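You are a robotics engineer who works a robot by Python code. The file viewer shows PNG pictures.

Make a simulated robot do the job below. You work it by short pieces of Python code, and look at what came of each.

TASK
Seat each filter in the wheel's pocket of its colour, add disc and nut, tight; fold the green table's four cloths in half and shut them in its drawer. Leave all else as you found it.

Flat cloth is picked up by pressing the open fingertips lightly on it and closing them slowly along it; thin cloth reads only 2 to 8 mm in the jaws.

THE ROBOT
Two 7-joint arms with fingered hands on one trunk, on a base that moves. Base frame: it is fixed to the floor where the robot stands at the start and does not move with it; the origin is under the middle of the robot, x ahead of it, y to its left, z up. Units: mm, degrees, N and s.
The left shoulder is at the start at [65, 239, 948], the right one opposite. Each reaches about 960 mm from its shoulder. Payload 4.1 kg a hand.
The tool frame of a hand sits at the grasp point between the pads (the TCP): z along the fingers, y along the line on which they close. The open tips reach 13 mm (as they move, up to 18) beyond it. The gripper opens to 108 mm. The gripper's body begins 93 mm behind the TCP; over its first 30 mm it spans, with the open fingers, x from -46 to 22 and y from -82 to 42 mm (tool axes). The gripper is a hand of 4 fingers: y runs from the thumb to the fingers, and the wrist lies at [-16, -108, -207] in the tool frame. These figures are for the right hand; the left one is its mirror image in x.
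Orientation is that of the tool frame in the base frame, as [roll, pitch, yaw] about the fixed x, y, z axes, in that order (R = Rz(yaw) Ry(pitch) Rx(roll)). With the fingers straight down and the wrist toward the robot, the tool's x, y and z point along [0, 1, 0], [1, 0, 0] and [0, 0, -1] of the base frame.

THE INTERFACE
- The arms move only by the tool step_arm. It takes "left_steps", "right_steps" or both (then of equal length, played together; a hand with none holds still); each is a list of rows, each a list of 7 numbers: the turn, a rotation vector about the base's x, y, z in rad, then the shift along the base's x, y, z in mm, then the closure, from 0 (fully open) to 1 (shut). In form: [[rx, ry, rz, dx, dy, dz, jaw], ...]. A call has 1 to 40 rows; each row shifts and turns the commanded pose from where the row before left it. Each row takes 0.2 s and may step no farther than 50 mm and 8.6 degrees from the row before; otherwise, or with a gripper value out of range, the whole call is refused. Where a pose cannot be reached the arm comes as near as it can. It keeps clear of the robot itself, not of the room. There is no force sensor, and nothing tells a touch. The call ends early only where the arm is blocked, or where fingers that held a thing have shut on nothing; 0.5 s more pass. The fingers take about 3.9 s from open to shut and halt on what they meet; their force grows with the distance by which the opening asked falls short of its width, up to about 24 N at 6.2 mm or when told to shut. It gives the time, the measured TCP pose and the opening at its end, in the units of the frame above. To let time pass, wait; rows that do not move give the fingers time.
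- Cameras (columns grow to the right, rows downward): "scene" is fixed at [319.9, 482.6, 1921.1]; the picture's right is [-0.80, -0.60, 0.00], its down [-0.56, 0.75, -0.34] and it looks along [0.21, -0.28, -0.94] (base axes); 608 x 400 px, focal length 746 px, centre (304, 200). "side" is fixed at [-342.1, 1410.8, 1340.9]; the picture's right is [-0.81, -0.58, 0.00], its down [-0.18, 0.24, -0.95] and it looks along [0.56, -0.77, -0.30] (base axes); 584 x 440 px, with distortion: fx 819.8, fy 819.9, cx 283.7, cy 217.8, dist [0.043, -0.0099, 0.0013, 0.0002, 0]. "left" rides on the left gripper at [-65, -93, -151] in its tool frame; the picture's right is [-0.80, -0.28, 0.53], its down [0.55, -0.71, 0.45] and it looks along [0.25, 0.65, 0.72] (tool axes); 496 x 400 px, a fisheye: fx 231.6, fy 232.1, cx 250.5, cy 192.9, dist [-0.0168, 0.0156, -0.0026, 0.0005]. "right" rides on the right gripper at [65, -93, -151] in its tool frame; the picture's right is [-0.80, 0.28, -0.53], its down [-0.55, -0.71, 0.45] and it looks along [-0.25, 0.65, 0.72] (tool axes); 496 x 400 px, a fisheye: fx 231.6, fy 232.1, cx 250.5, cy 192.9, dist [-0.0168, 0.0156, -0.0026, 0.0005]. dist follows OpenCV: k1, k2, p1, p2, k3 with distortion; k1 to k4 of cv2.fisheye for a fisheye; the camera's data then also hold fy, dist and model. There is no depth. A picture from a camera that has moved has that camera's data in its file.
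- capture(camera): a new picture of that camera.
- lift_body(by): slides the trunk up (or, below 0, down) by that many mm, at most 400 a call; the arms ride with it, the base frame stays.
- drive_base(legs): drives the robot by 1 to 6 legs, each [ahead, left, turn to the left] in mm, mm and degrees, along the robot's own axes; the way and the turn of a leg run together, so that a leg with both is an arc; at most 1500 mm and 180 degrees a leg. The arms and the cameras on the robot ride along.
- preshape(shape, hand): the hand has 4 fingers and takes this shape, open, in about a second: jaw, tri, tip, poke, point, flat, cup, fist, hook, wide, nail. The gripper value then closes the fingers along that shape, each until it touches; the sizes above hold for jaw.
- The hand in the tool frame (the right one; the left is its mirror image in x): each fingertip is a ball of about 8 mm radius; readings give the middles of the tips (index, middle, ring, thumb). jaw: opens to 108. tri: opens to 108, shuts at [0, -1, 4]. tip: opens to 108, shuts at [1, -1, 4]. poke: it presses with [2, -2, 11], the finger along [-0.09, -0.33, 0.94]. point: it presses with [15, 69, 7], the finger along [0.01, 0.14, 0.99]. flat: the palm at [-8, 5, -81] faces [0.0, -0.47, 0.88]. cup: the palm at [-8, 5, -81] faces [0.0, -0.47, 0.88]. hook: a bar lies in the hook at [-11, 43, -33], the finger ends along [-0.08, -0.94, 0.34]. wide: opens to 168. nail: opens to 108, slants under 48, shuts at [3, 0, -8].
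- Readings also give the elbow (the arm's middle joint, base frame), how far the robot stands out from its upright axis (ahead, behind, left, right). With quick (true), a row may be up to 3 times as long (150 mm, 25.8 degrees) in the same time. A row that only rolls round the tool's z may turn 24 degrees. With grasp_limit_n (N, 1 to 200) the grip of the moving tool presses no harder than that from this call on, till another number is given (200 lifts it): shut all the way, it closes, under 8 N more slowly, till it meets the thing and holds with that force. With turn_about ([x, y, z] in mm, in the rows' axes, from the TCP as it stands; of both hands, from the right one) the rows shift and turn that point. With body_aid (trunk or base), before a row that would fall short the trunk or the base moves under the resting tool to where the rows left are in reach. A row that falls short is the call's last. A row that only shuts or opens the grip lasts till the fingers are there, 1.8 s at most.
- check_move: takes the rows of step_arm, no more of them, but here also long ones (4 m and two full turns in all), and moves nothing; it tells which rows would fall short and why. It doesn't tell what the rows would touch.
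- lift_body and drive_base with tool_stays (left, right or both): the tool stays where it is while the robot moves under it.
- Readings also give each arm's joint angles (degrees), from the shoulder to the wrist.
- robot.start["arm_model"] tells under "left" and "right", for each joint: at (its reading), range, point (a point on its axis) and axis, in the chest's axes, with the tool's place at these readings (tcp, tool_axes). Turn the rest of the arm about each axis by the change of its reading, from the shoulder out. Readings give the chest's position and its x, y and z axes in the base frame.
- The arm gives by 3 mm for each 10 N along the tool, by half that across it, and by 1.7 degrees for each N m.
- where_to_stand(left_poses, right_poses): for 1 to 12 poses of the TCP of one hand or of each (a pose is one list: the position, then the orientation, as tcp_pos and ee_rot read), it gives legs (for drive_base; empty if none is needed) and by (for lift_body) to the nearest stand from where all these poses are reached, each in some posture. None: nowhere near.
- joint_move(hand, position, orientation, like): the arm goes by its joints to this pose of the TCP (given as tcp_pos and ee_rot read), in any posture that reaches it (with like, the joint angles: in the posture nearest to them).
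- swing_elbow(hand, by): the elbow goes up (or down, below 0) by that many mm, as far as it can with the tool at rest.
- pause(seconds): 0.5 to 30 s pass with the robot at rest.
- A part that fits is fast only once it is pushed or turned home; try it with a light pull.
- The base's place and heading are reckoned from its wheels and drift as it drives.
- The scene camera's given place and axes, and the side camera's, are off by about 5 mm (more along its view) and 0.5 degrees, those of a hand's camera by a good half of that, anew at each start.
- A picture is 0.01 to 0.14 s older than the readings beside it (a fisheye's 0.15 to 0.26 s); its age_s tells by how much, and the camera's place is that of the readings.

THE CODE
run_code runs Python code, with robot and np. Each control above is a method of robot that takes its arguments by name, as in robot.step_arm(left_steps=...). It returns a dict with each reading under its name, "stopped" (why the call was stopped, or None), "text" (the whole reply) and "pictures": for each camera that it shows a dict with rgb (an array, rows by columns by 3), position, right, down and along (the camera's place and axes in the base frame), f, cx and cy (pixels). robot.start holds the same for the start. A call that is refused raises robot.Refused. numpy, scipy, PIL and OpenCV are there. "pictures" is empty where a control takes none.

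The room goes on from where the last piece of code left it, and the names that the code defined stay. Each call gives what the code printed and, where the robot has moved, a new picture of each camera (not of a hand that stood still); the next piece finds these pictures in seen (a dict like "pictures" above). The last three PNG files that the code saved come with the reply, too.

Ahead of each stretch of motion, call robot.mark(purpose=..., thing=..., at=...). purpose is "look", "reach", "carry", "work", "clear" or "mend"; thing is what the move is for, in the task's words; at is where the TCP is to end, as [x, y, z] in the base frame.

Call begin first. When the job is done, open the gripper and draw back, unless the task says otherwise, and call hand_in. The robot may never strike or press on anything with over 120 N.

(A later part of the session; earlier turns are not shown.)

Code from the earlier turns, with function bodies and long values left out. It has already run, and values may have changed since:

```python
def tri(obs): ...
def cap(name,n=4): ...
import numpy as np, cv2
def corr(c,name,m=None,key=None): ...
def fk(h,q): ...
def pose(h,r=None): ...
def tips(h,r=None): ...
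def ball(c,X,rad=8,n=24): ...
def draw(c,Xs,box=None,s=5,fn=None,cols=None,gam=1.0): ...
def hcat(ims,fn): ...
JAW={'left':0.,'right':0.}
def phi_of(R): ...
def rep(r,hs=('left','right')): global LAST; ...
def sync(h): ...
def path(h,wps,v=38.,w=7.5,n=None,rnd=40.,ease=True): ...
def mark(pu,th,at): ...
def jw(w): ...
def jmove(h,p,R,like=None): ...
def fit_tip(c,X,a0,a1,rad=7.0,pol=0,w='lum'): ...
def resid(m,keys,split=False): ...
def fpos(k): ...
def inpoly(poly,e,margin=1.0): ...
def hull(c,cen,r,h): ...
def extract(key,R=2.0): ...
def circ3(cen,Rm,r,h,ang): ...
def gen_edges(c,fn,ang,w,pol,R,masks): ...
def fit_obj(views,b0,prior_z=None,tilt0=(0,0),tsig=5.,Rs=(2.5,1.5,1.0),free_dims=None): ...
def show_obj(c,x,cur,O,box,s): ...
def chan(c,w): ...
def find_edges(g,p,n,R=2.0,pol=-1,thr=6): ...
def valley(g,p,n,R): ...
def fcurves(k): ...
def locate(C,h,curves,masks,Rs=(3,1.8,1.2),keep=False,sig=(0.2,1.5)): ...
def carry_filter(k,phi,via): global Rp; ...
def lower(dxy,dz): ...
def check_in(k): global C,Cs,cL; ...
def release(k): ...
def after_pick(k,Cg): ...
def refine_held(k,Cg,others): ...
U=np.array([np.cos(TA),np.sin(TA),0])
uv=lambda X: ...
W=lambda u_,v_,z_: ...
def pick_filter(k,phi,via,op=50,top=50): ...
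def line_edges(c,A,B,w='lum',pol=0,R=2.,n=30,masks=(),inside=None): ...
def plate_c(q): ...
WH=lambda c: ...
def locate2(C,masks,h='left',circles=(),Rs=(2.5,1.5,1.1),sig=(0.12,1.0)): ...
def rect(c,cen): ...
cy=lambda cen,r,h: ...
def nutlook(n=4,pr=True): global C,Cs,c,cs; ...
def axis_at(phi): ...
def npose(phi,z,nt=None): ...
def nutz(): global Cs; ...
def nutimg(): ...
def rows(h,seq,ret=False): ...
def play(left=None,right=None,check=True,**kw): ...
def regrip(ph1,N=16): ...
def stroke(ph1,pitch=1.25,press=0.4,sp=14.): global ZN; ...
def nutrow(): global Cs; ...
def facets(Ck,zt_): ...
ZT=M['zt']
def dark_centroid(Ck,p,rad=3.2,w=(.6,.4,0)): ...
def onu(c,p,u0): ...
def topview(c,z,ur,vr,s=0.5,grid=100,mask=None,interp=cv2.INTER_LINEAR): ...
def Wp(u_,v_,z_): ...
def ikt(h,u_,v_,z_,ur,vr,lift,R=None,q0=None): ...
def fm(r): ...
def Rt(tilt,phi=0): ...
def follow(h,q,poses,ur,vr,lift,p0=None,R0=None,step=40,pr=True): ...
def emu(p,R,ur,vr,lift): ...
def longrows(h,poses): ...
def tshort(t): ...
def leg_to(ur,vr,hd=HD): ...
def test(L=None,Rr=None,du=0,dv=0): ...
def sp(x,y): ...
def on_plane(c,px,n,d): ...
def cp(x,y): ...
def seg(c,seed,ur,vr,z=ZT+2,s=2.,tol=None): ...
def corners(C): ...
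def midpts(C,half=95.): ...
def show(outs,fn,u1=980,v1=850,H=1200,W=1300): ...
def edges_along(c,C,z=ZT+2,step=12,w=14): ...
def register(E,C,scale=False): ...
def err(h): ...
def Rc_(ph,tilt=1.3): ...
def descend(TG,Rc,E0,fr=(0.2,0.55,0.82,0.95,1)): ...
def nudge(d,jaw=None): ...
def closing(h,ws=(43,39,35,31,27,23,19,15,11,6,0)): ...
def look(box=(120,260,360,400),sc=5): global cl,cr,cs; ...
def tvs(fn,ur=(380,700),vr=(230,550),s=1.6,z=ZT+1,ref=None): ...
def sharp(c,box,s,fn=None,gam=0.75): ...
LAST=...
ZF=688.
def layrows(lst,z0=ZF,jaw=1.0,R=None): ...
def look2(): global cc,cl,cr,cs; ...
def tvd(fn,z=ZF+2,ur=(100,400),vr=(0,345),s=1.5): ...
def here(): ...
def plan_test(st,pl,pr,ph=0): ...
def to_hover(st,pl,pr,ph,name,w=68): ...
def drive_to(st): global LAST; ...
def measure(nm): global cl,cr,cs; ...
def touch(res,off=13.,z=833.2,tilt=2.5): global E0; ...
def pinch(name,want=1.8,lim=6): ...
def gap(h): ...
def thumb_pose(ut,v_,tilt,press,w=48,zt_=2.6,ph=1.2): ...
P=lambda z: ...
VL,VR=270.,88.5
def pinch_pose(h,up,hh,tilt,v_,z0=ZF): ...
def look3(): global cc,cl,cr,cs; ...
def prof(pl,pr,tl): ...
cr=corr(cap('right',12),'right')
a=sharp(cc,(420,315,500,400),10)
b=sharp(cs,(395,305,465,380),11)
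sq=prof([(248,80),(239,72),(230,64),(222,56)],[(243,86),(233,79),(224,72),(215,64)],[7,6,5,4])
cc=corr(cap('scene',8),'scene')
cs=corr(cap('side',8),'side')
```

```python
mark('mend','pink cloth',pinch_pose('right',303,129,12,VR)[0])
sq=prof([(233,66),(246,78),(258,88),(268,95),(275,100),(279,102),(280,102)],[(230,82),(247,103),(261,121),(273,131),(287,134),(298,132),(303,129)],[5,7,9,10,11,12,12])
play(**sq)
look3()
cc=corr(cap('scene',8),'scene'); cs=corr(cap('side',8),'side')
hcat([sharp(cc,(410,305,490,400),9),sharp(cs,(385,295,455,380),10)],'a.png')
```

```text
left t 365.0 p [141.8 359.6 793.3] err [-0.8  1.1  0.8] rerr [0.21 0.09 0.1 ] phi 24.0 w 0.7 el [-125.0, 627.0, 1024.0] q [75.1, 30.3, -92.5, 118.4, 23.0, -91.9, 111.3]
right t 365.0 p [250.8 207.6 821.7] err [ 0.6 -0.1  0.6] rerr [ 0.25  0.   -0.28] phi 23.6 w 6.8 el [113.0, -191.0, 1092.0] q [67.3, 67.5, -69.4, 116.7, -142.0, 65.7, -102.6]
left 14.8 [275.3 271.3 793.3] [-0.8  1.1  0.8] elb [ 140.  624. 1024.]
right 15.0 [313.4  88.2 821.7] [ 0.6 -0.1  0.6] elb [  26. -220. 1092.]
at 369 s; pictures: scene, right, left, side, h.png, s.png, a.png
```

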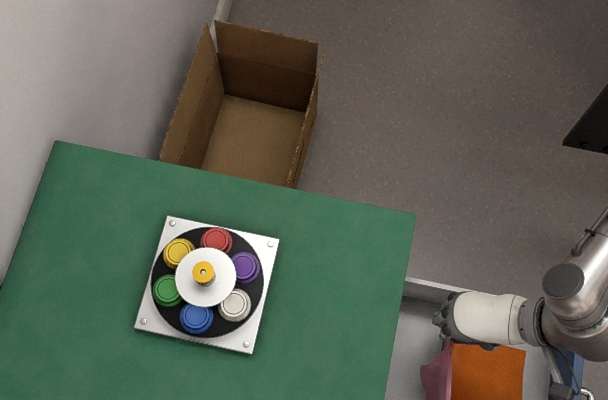

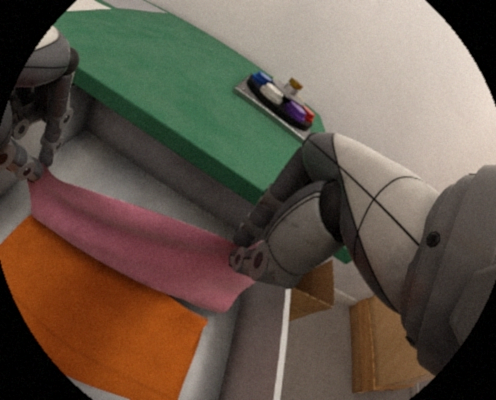

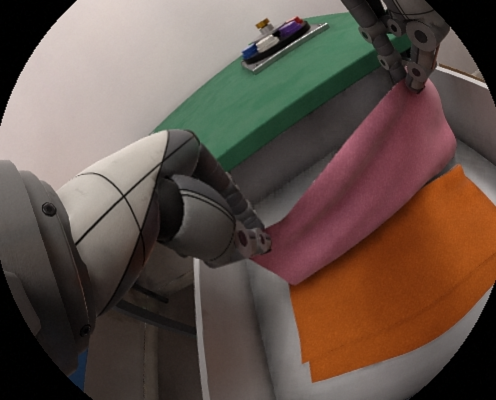

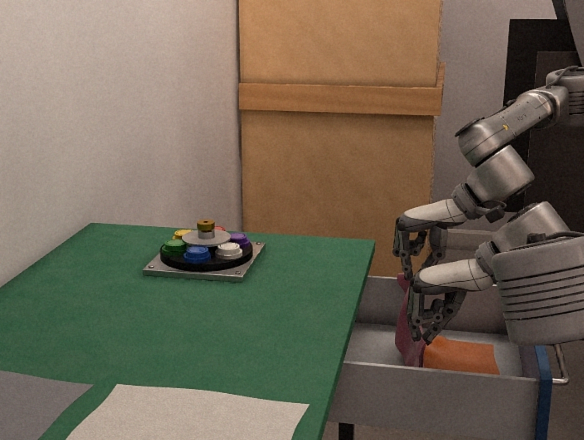

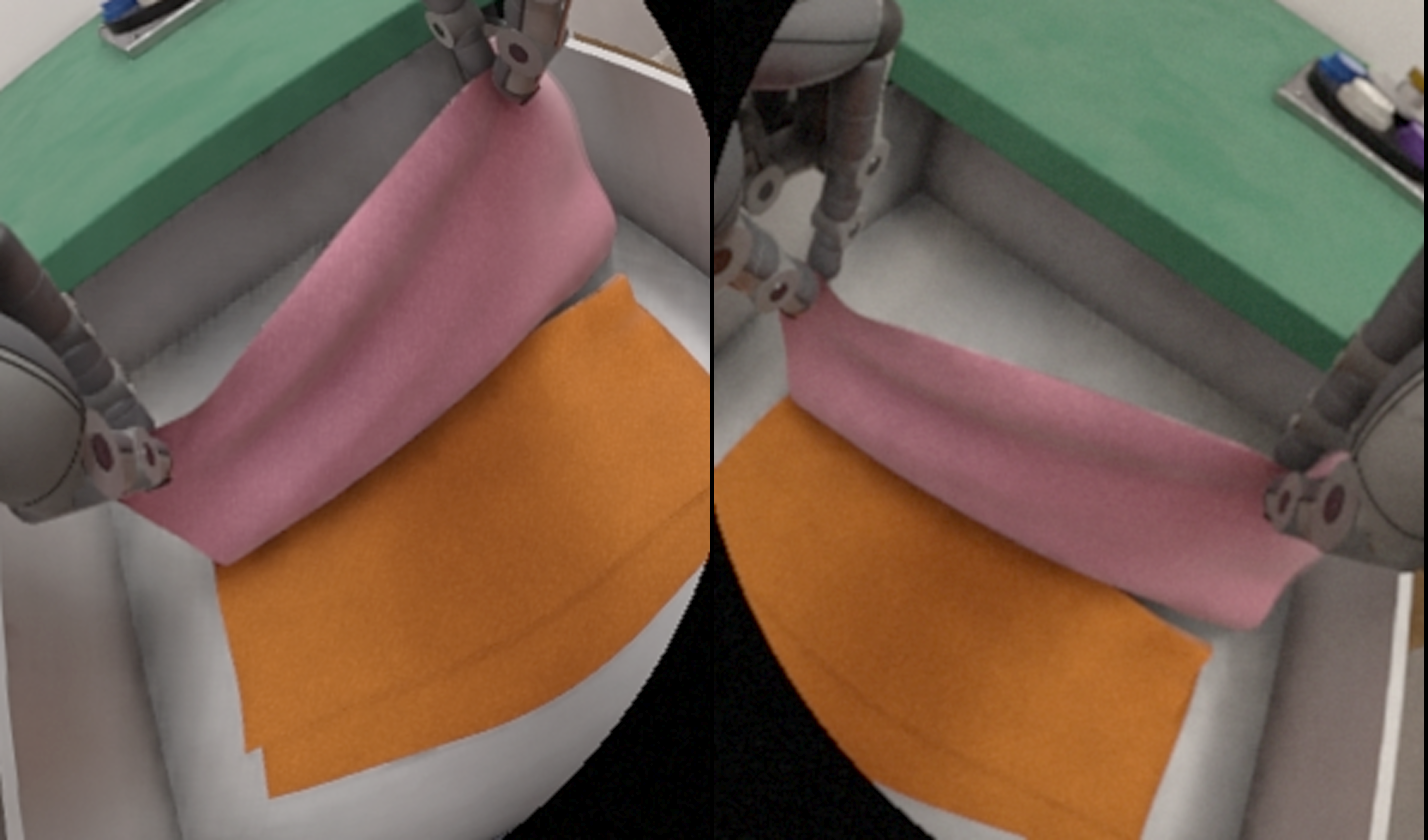

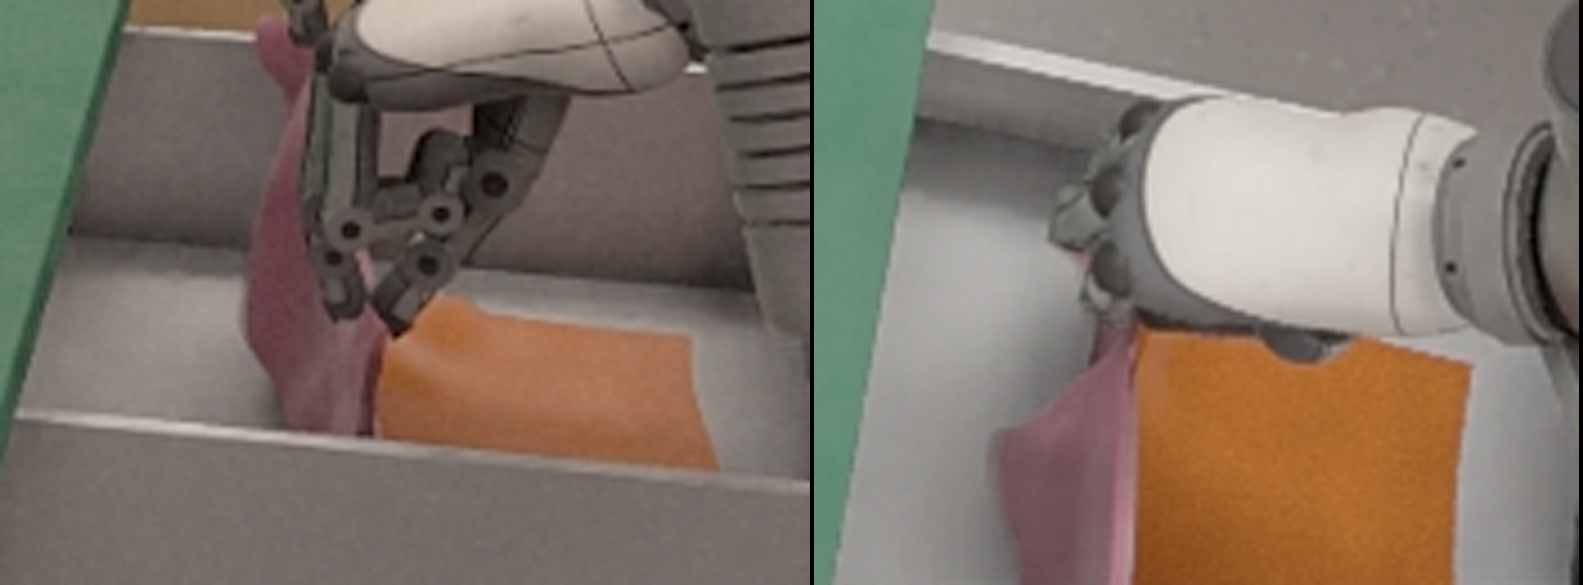

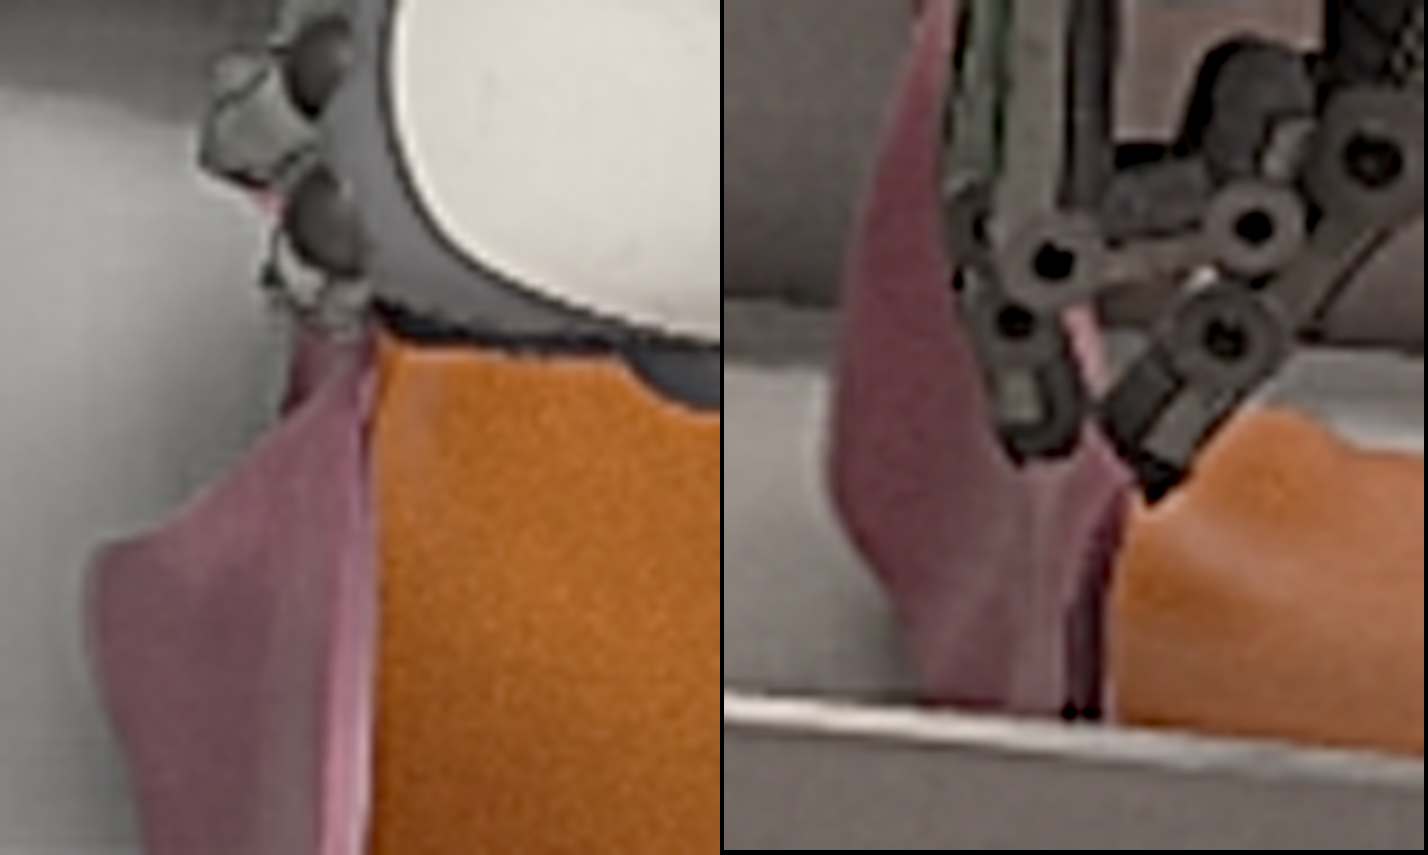

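```python
mark('carry','pink cloth',pinch_pose('left',214,46,3,VL)[0])
sq=prof([(278,101),(274,99),(268,96),(260,91),(251,84),(242,75),(233,67),(225,59),(219,52),(214,46)],
        [(298,125),(290,121),(280,117),(268,111),(256,104),(244,95),(232,85),(221,73),(211,61),(204,50)],[12,12,11,10,9,8,7,6,4.5,3])
play(**sq)
look3()
cc=corr(cap('scene',8),'scene'); cs=corr(cap('side',8),'side')
hcat([sharp(cc,(420,315,500,400),10),sharp(cs,(395,305,465,380),11)],'a.png')
```

```text
left t 371.9 p [ 81.8 332.8 737.3] err [-0.9  0.8  0.1] rerr [0.08 0.03 0.1 ] phi 24.0 w 0.7 el [-134.0, 622.0, 984.0] q [69.6, 28.4, -93.7, 122.0, 25.7, -93.9, 113.6]
right t 371.9 p [159.6 168.  741.2] err [-0.5  0.2  0.8] rerr [0.17 0.07 0.02] phi 23.9 w 7.0 el [102.0, -208.0, 1056.0] q [59.5, 67.6, -72.7, 125.7, -144.8, 69.6, -97.0]
left 14.8 [209.6 271.1 737.3] [-0.9  0.8  0.1] elb [130. 623. 984.]
right 15.0 [214.   88.9 741.2] [-0.5  0.2  0.8] elb [   9. -231. 1056.]
at 375 s; pictures: scene, right, left, side, h.png, s.png, a.png
```

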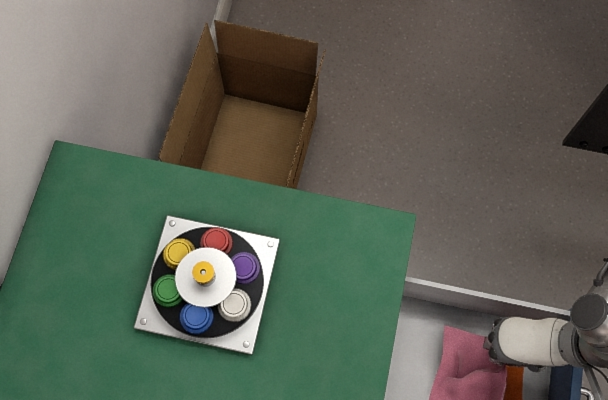

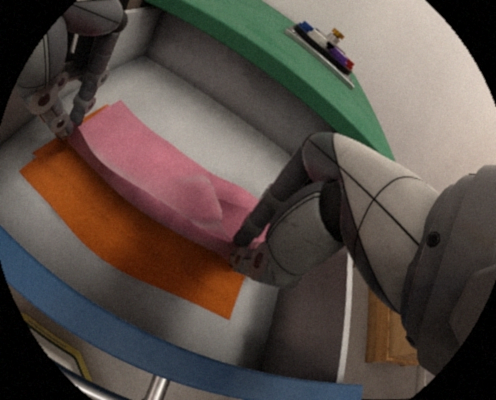

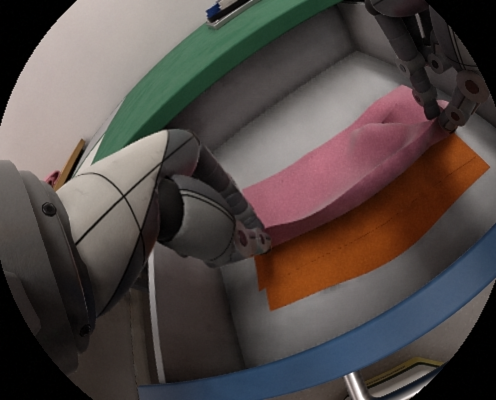

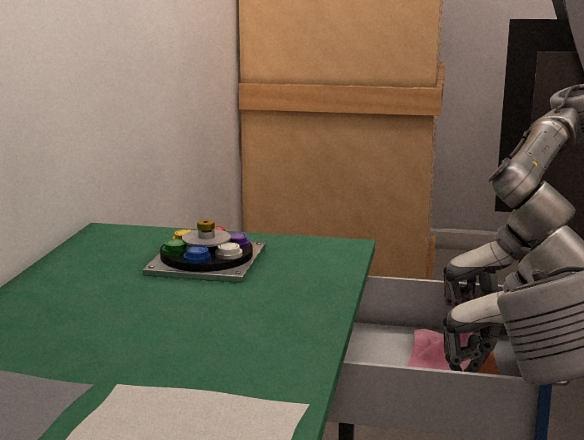

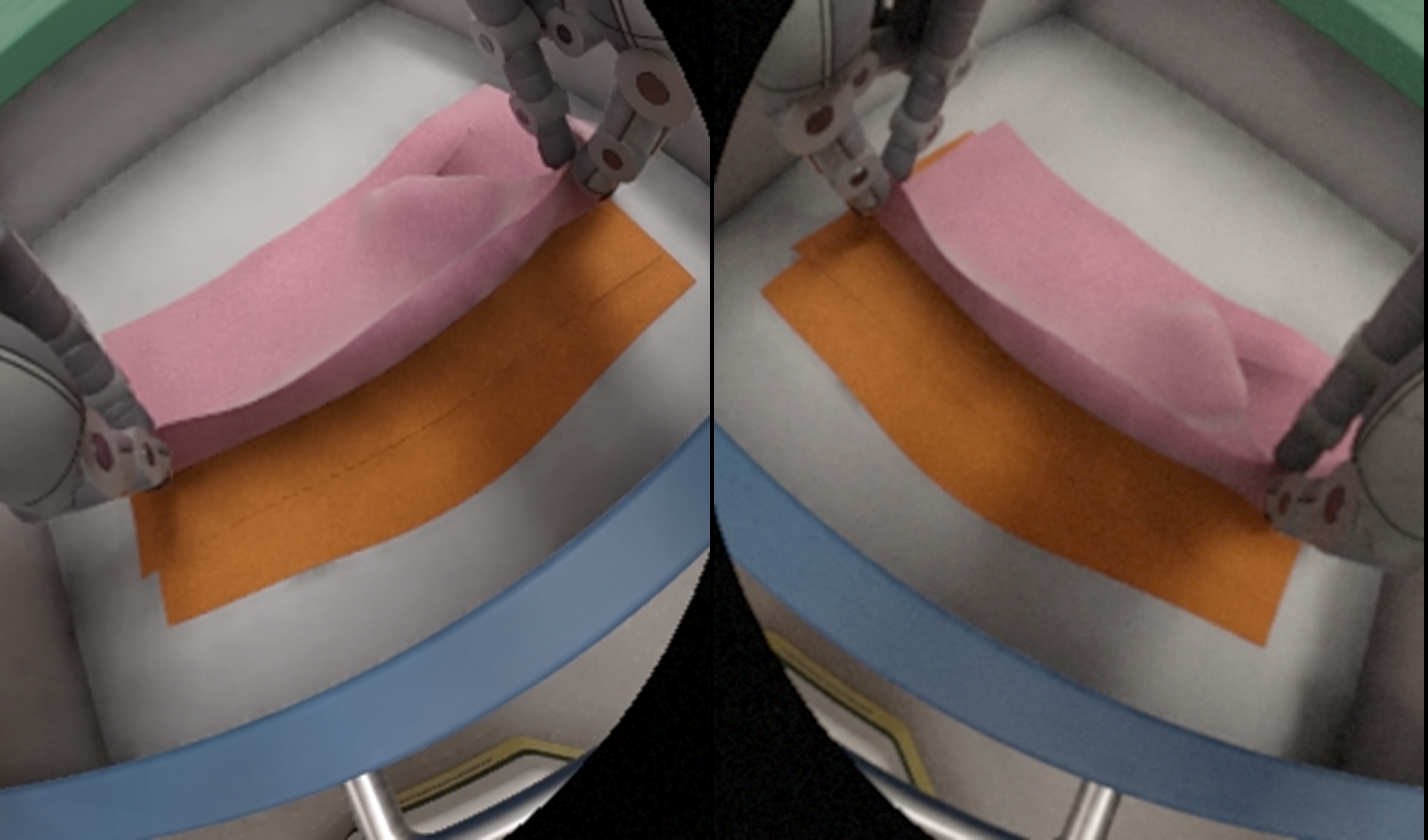

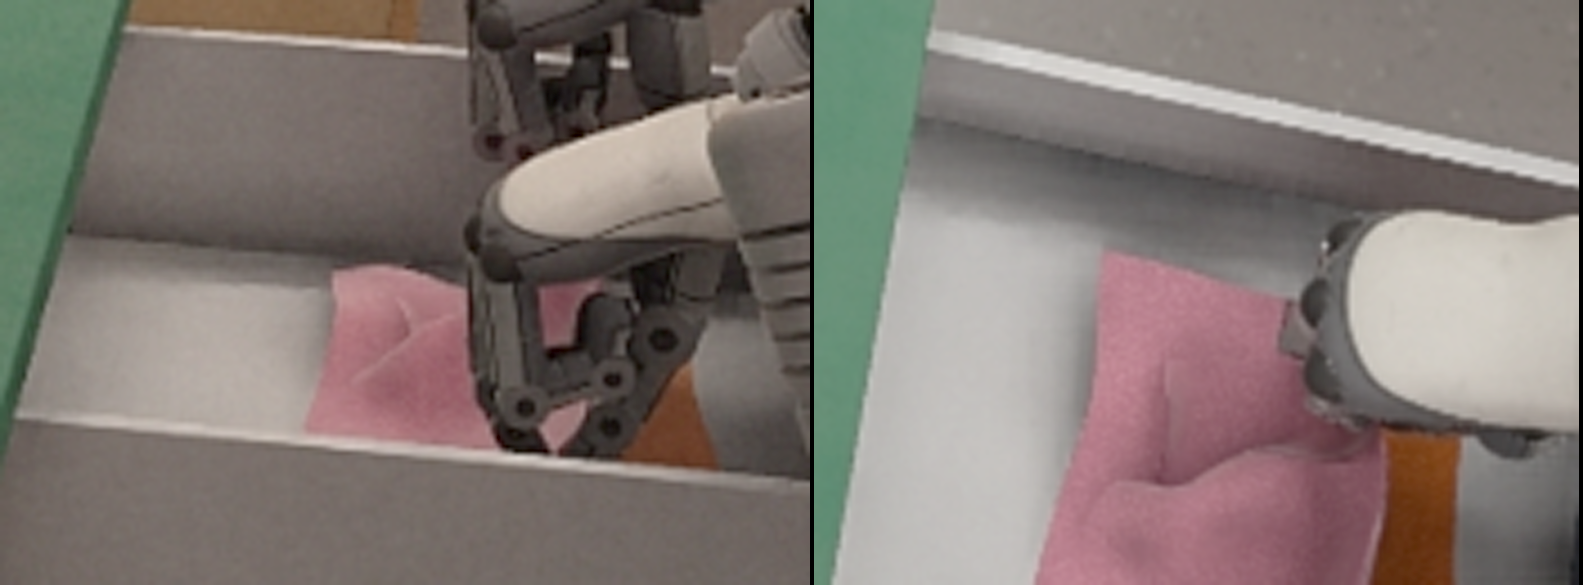

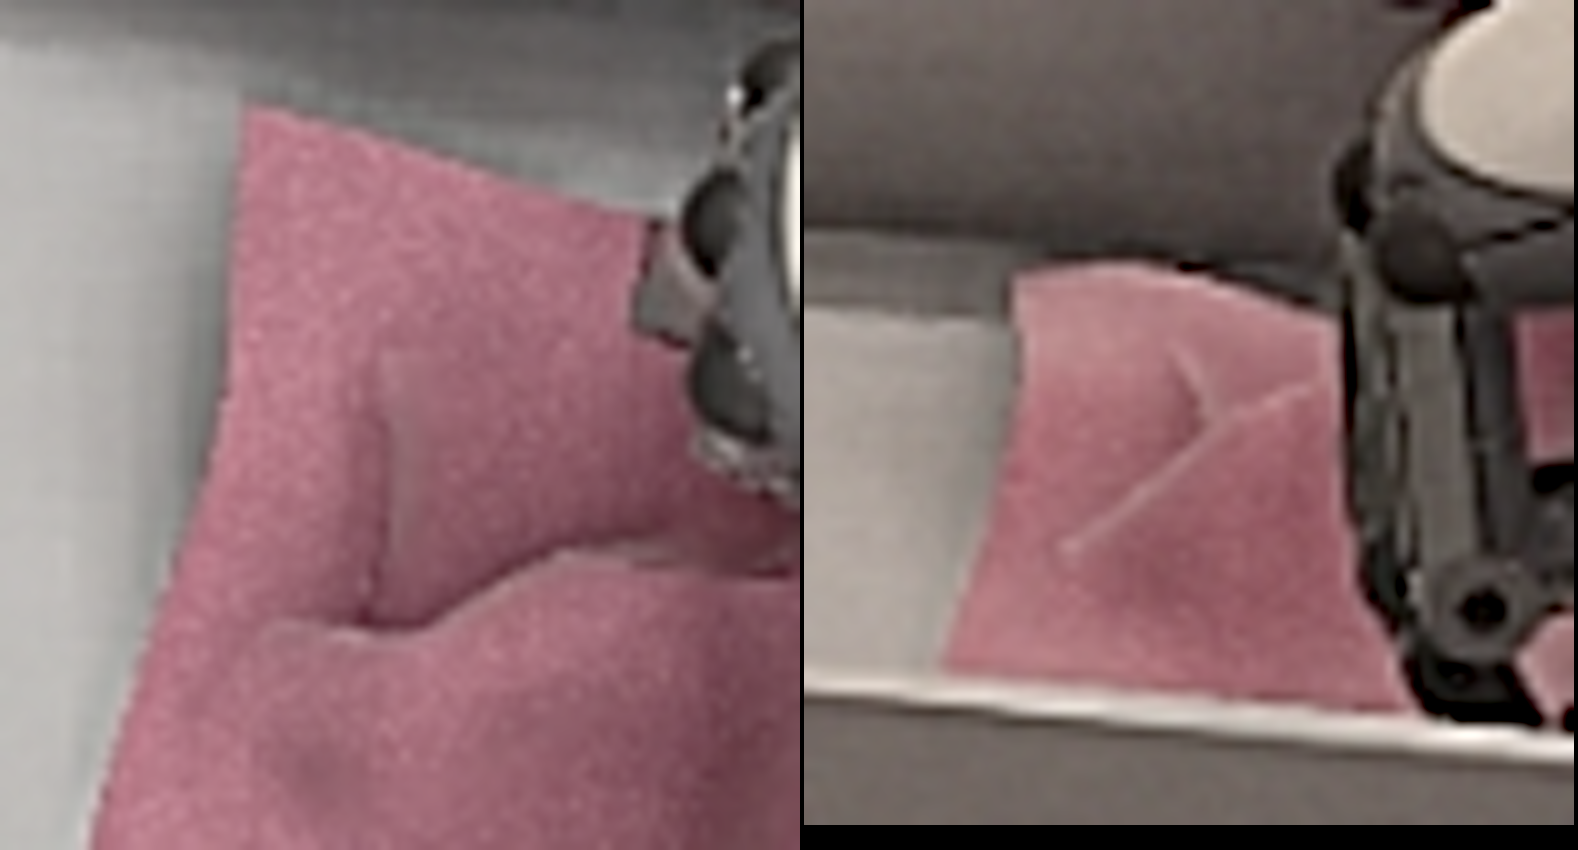

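```python
mark('carry','pink cloth',pinch_pose('left',208,30,0,VL)[0])
sq=prof([(211,40),(208,33),(207,29)],[(199,42),(195,35),(193,31)],[2,1,0])
for h in sq:
    p,R,_=sq[h][-1]
    sq[h]+=[(p,R,jw(26)),(p-3*U+np.array([0,0,2]),R,jw(26)),(p-6*U+np.array([0,0,10]),R,jw(26)),(p-6*U+np.array([0,0,30]),R,jw(26)),(p+np.array([0,0,55]),R,jw(26)),(p+12*U+np.array([0,0,80]),R,jw(26))]
    print(h,[uv(a[0]).round() for a in sq[h]])
play(left=sq['left'][:3],right=sq['right'][:3])
mark('clear','pink cloth',sq['left'][-1][0])
play(left=sq['left'][3:],right=sq['right'][3:],check=False)
print(LAST['stopped'])
look3()
cc=corr(cap('scene',8),'scene'); cs=corr(cap('side',8),'side')
hcat([sharp(cc,(420,315,520,400),8),sharp(cs,(395,305,505,380),7)],'a.png')
```

```text
left [array([207., 270., 731.]), array([204., 270., 724.]), array([203., 270., 720.]), array([203., 270., 720.]), array([200., 270., 722.]), array([197., 270., 730.]), array([197., 270., 750.]), array([203., 270., 775.]), array([215., 270., 800.])]
right [array([209.,  89., 732.]), array([205.,  88., 725.]), array([203.,  88., 721.]), array([203.,  88., 721.]), array([200.,  88., 723.]), array([197.,  88., 731.]), array([197.,  88., 751.]), array([203.,  88., 776.]), array([215.,  88., 801.])]
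left t 376.3 p [ 75.8 330.  721.3] err [-0.6  0.8  0.9] rerr [ 0.02 -0.11  0.1 ] phi 24.0 w 0.7 el [-135.0, 622.0, 979.0] q [69.2, 28.3, -94.2, 121.1, 27.6, -91.9, 113.8]
right t 376.3 p [150.  163.2 721.2] err [-0.1 -0.1  0.4] rerr [ 0.11 -0.07  0.02] phi 23.9 w 7.3 el [102.0, -206.0, 1047.0] q [58.4, 66.8, -73.8, 124.5, -143.6, 68.9, -97.6]
left t 378.9 p [ 86.8 334.6 801. ] err [-0.6  0.5  0.6] rerr [ 0.02 -0.11  0.  ] phi 23.9 w 24.2 el [-127.0, 630.0, 1028.0] q [75.0, 30.9, -86.6, 125.7, 37.1, -95.8, 111.1]
right t 378.9 p [161.1 167.9 801. ] err [-0.  -0.3  0.2] rerr [ 0.11 -0.07  0.02] phi 23.9 w 23.1 el [102.0, -212.0, 1096.0] q [65.8, 71.0, -69.9, 126.0, -131.9, 71.2, -102.1]
None
left 40.7 [214.9 270.7 801. ] [-0.6  0.5  0.6] elb [ 139.  627. 1028.]
right 41.3 [215.3  88.2 801. ] [-0.  -0.3  0.2] elb [   7. -235. 1096.]
at 379 s; pictures: scene, right, left, side, h.png, s.png, a.png
```

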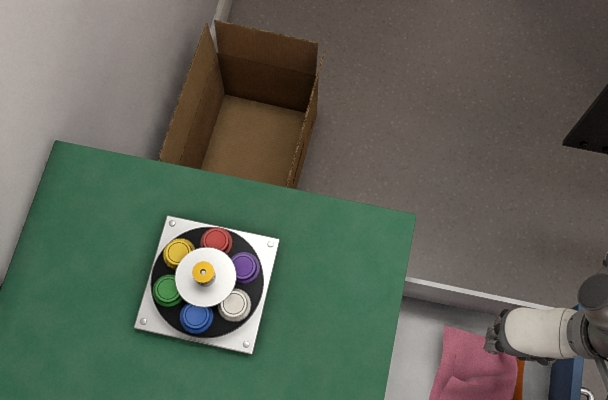

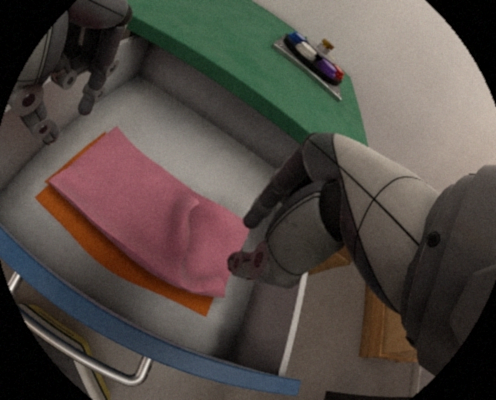

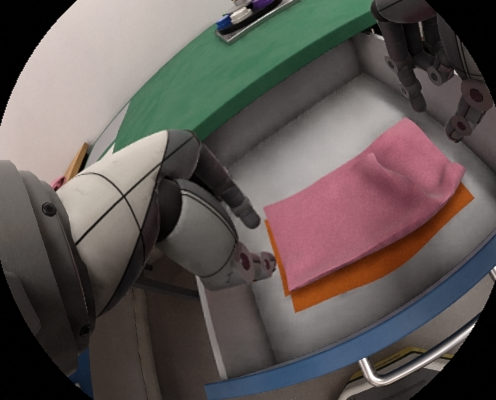

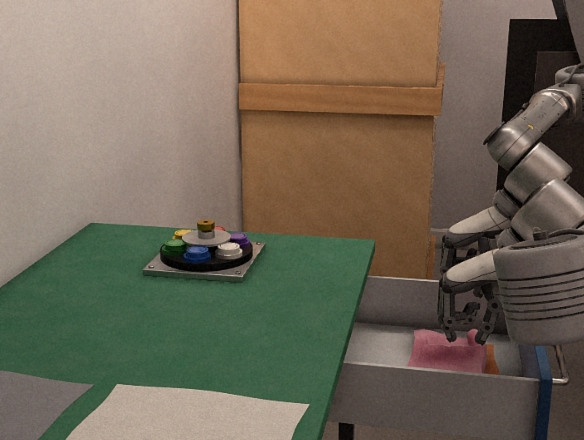

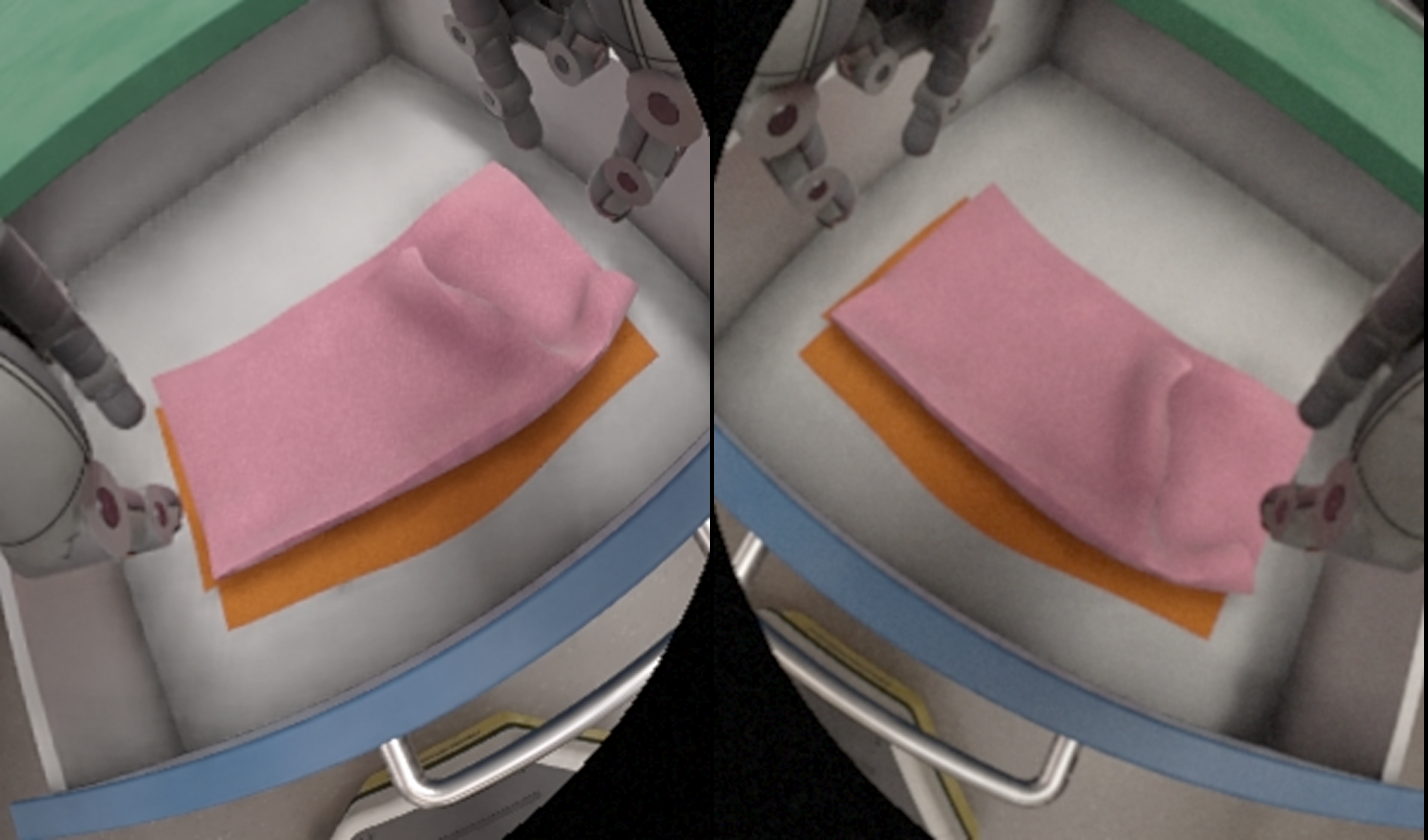

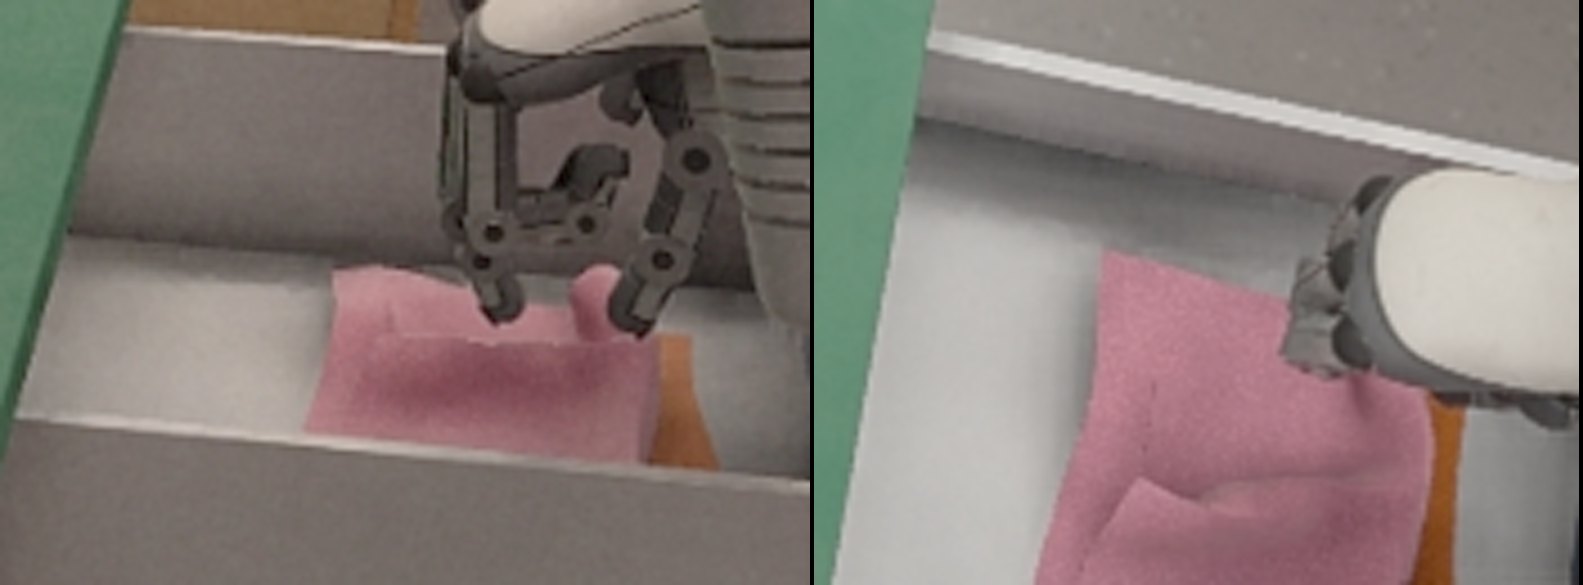

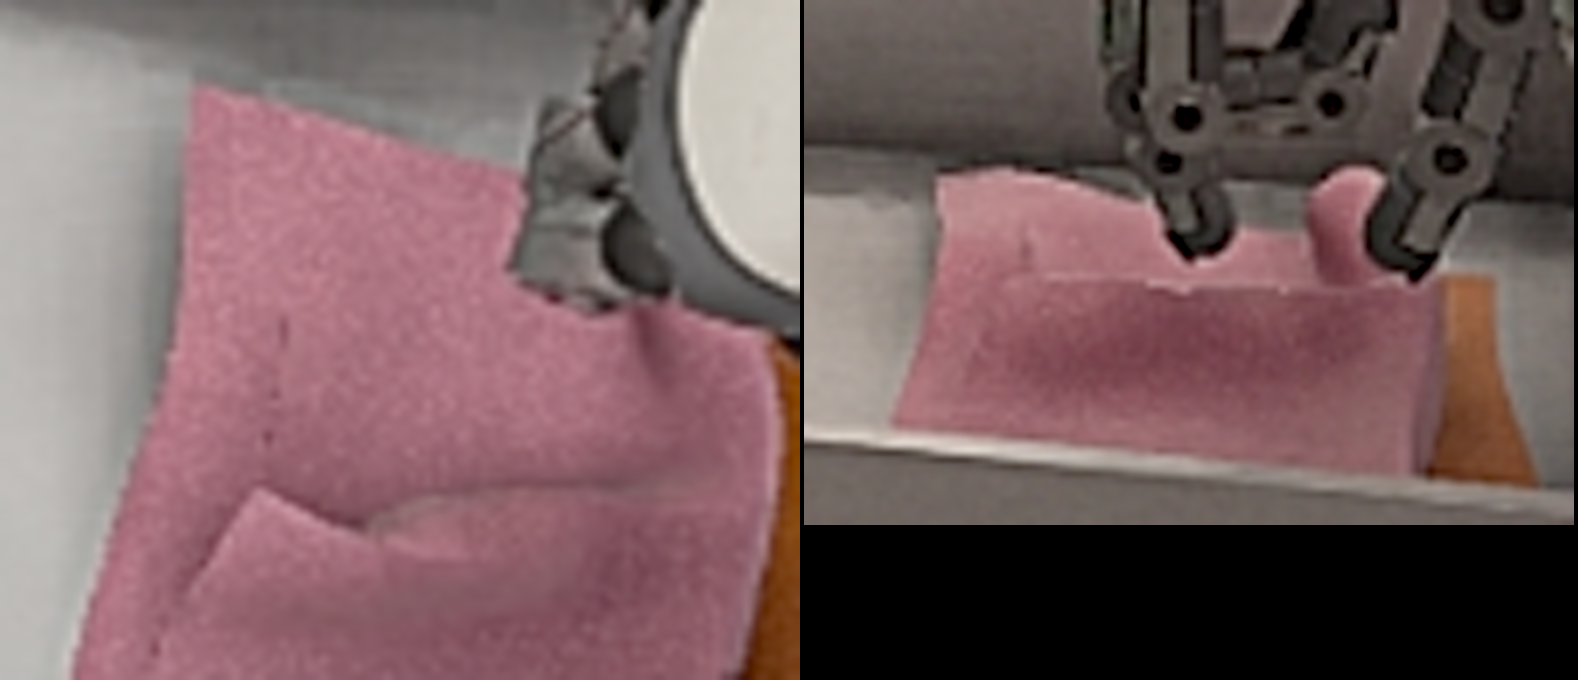

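```python
cl=corr(cap('left',10),'left'); cr=corr(cap('right',10),'right'); cc=corr(cap('scene',10),'scene')
Z=np.array([0,0,1.])
for p in [(192,85),(285,315),(268,440),(262,488),(155,650),(520,172),(370,530),(640,490),(775,400)]:
    print(p,[on_plane(cc,(420+p[0]/8-.44,315+p[1]/8-.44),Z,z).round() for z in (ZF+10,ZF+25)])
print('corner',uv(tri([(cc,(420+192/8-.44,315+85/8-.44)),(cs,(395+(937-804)/7-.43,305+178/7-.43)),(cl,(200+493/2.4-.3,50+163/2.4-.3))])[0]).round(1))
X,e=tri([(cc,(420+262/8-.44,315+488/8-.44)),(cl,(200+414/2.4-.3,50+248/2.4-.3)),(cr,((1192-714)/2.4-.3,50+366/2.4-.3))]); print('ruck end',uv(X).round(1),e)
def enh(c,box,s):
    g=c['f32'][box[1]:box[3],box[0]:box[2]].astype(np.float32).mean(2); g=cv2.GaussianBlur(g,(0,0),0.7); lo,hi=np.percentile(g[g>0],[10,80])
    m=cv2.GaussianBlur(g,(0,0),8); g=(g-m)*9+128
    return np.repeat(np.clip(cv2.resize(g,None,fx=s,fy=s,interpolation=cv2.INTER_CUBIC),0,255).astype(np.uint8)[...,None],3,2)
hcat([enh(cl,(255,105,480,320),3.6),enh(cr,(30,115,260,320),3.6)],'a.png')
hcat([enh(cc,(420,315,520,400),8),enh(cs,(395,305,505,380),7)],'b.png')
tvd('c.png',z=ZF+10,ur=(140,340),vr=(20,320),s=1.7)
```

```text
(192, 85) [array([302.,  41., 698.]), array([304.,  44., 713.])]
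(285, 315) [array([276.,  83., 698.]), array([279.,  86., 713.])]
(268, 440) [array([276., 109., 698.]), array([279., 112., 713.])]
(262, 488) [array([276., 119., 698.]), array([279., 121., 713.])]
(155, 650) [array([292., 155., 698.]), array([295., 157., 713.])]
(520, 172) [array([233.,  44., 698.]), array([237.,  47., 713.])]
(370, 530) [array([253., 122., 698.]), array([256., 125., 713.])]
(640, 490) [array([201., 103., 698.]), array([205., 105., 713.])]
(775, 400) [array([177.,  79., 698.]), array([180.,  82., 713.])]
corner [303.   43.  698.3]
ruck end [278.7 124.6 711.9] [array([-0.5,  2.2]), array([1.7, 0.1]), array([ 1.9, -0.1])]
at 379 s; pictures: a.png, b.png, c.png
```

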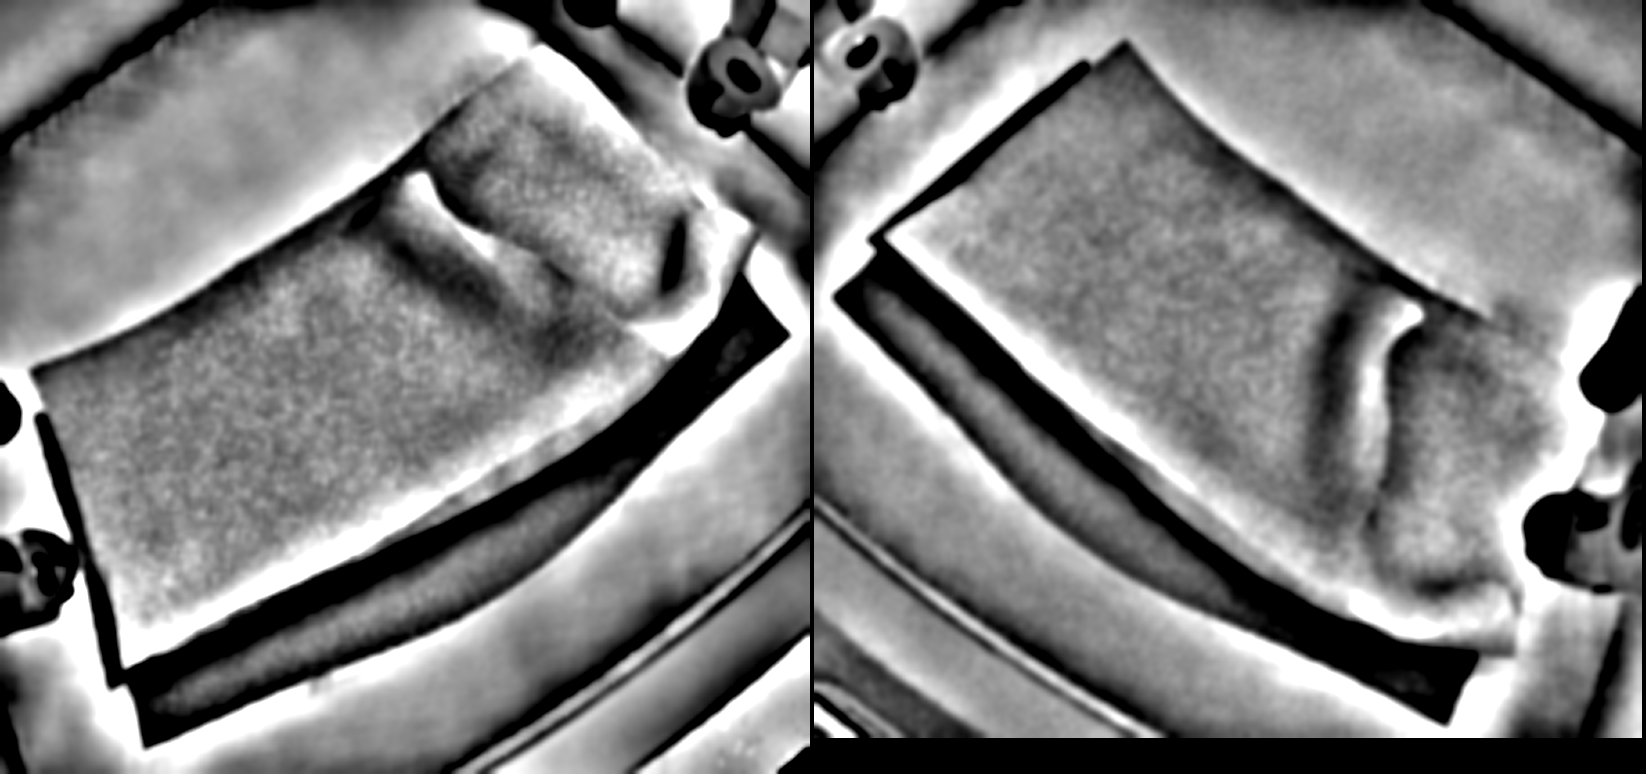

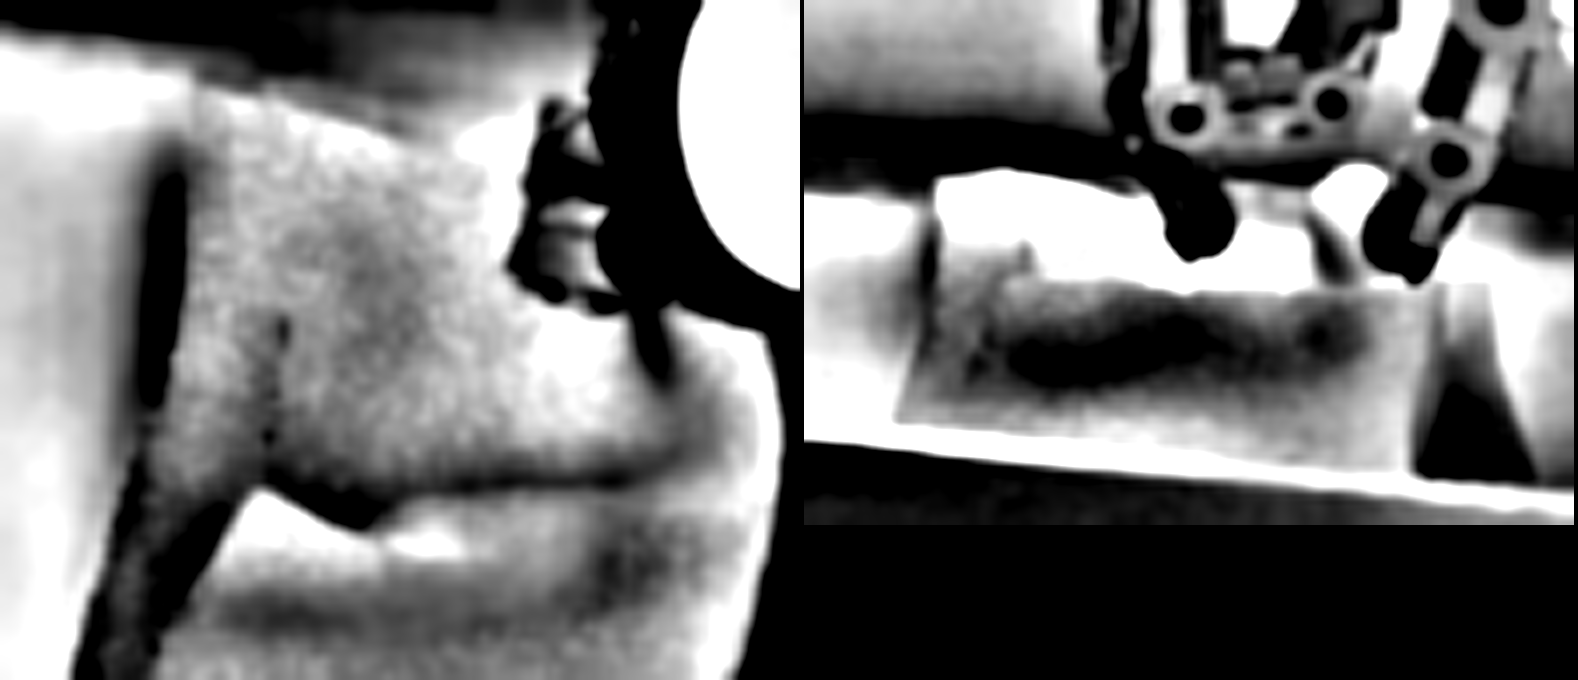

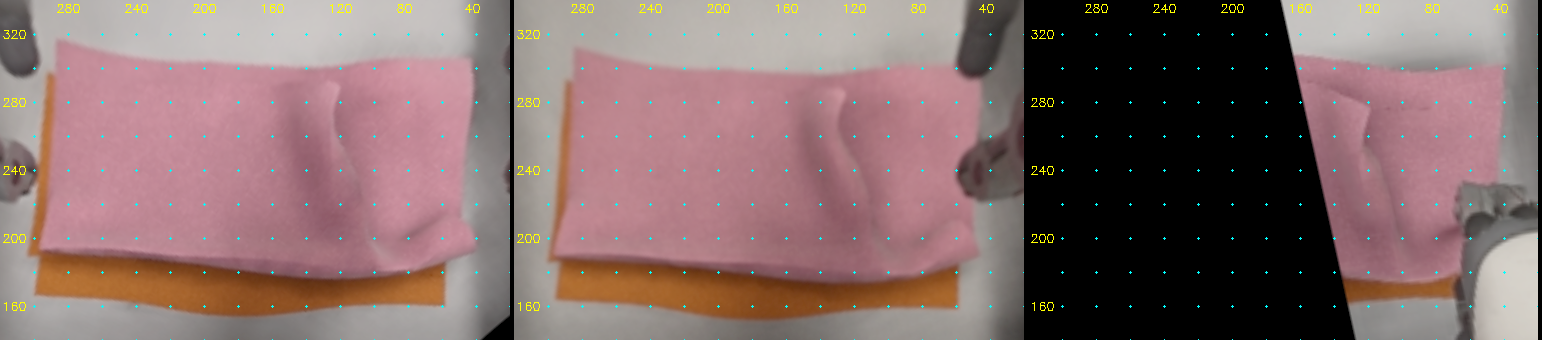

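```python
print(LAST['right_fingertips'],ZT)
tt=np.array(LAST['right_fingertips'][3],float)
def thumb_at(u_,v_,z_,tilt=20): R_=Rt(tilt); return (Wp(u_,v_,z_)-R_@tt,R_,JAW['right'])
sq=[thumb_at(208,88,782,6),thumb_at(222,87,757,13),thumb_at(236,86,732,18),thumb_at(243,85,714,20),thumb_at(245,85,706,20),thumb_at(245,85,703.5,20)]
print([uv(a[0]).round() for a in sq])
mark('mend','pink cloth',sq[-1][0])
play(right=sq)
print(uv(tips('right')[3]).round(1),uv(tips('right')[0]).round(1))
look3()
```

```text
[[0.7, 20.1, 5.2], [-8.9, -4.3, -51.3], [-26.9, -7.7, -59.6], [-0.7, -21.1, 2.8]] 822.2410758225822
[array([229.,  89., 787.]), array([242.,  88., 764.]), array([255.,  87., 741.]), array([262.,  86., 724.]), array([264.,  86., 716.]), array([264.,  86., 713.])]
Traceback (most recent call last):
  File "code161", line 7, in <module>
    play(right=sq)
    ~~~~^^^^^^^^^^
  File "code70", line 15, in play
    if 'every row is in reach' not in t: raise RuntimeError(t)
                                         ^^^^^^^^^^^^^^^^^^^^^
RuntimeError: right hand would fall short: row 4, 5 (row 4: joint 5 at its end (1 is at the shoulder); short by 17.0 mm and 2.0 degrees; another posture of the arm reaches the last pose; with body_aid the robot looks for a place from which the rows are in reach)
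right fingertips at the last pose, as now bent (base frame): [[225.0, 193.0, 716.0], [191.0, 168.0, 760.0], [192.0, 149.0, 767.0], [190.0, 177.0, 703.0]]
at 379 s; pictures: scene, side
```

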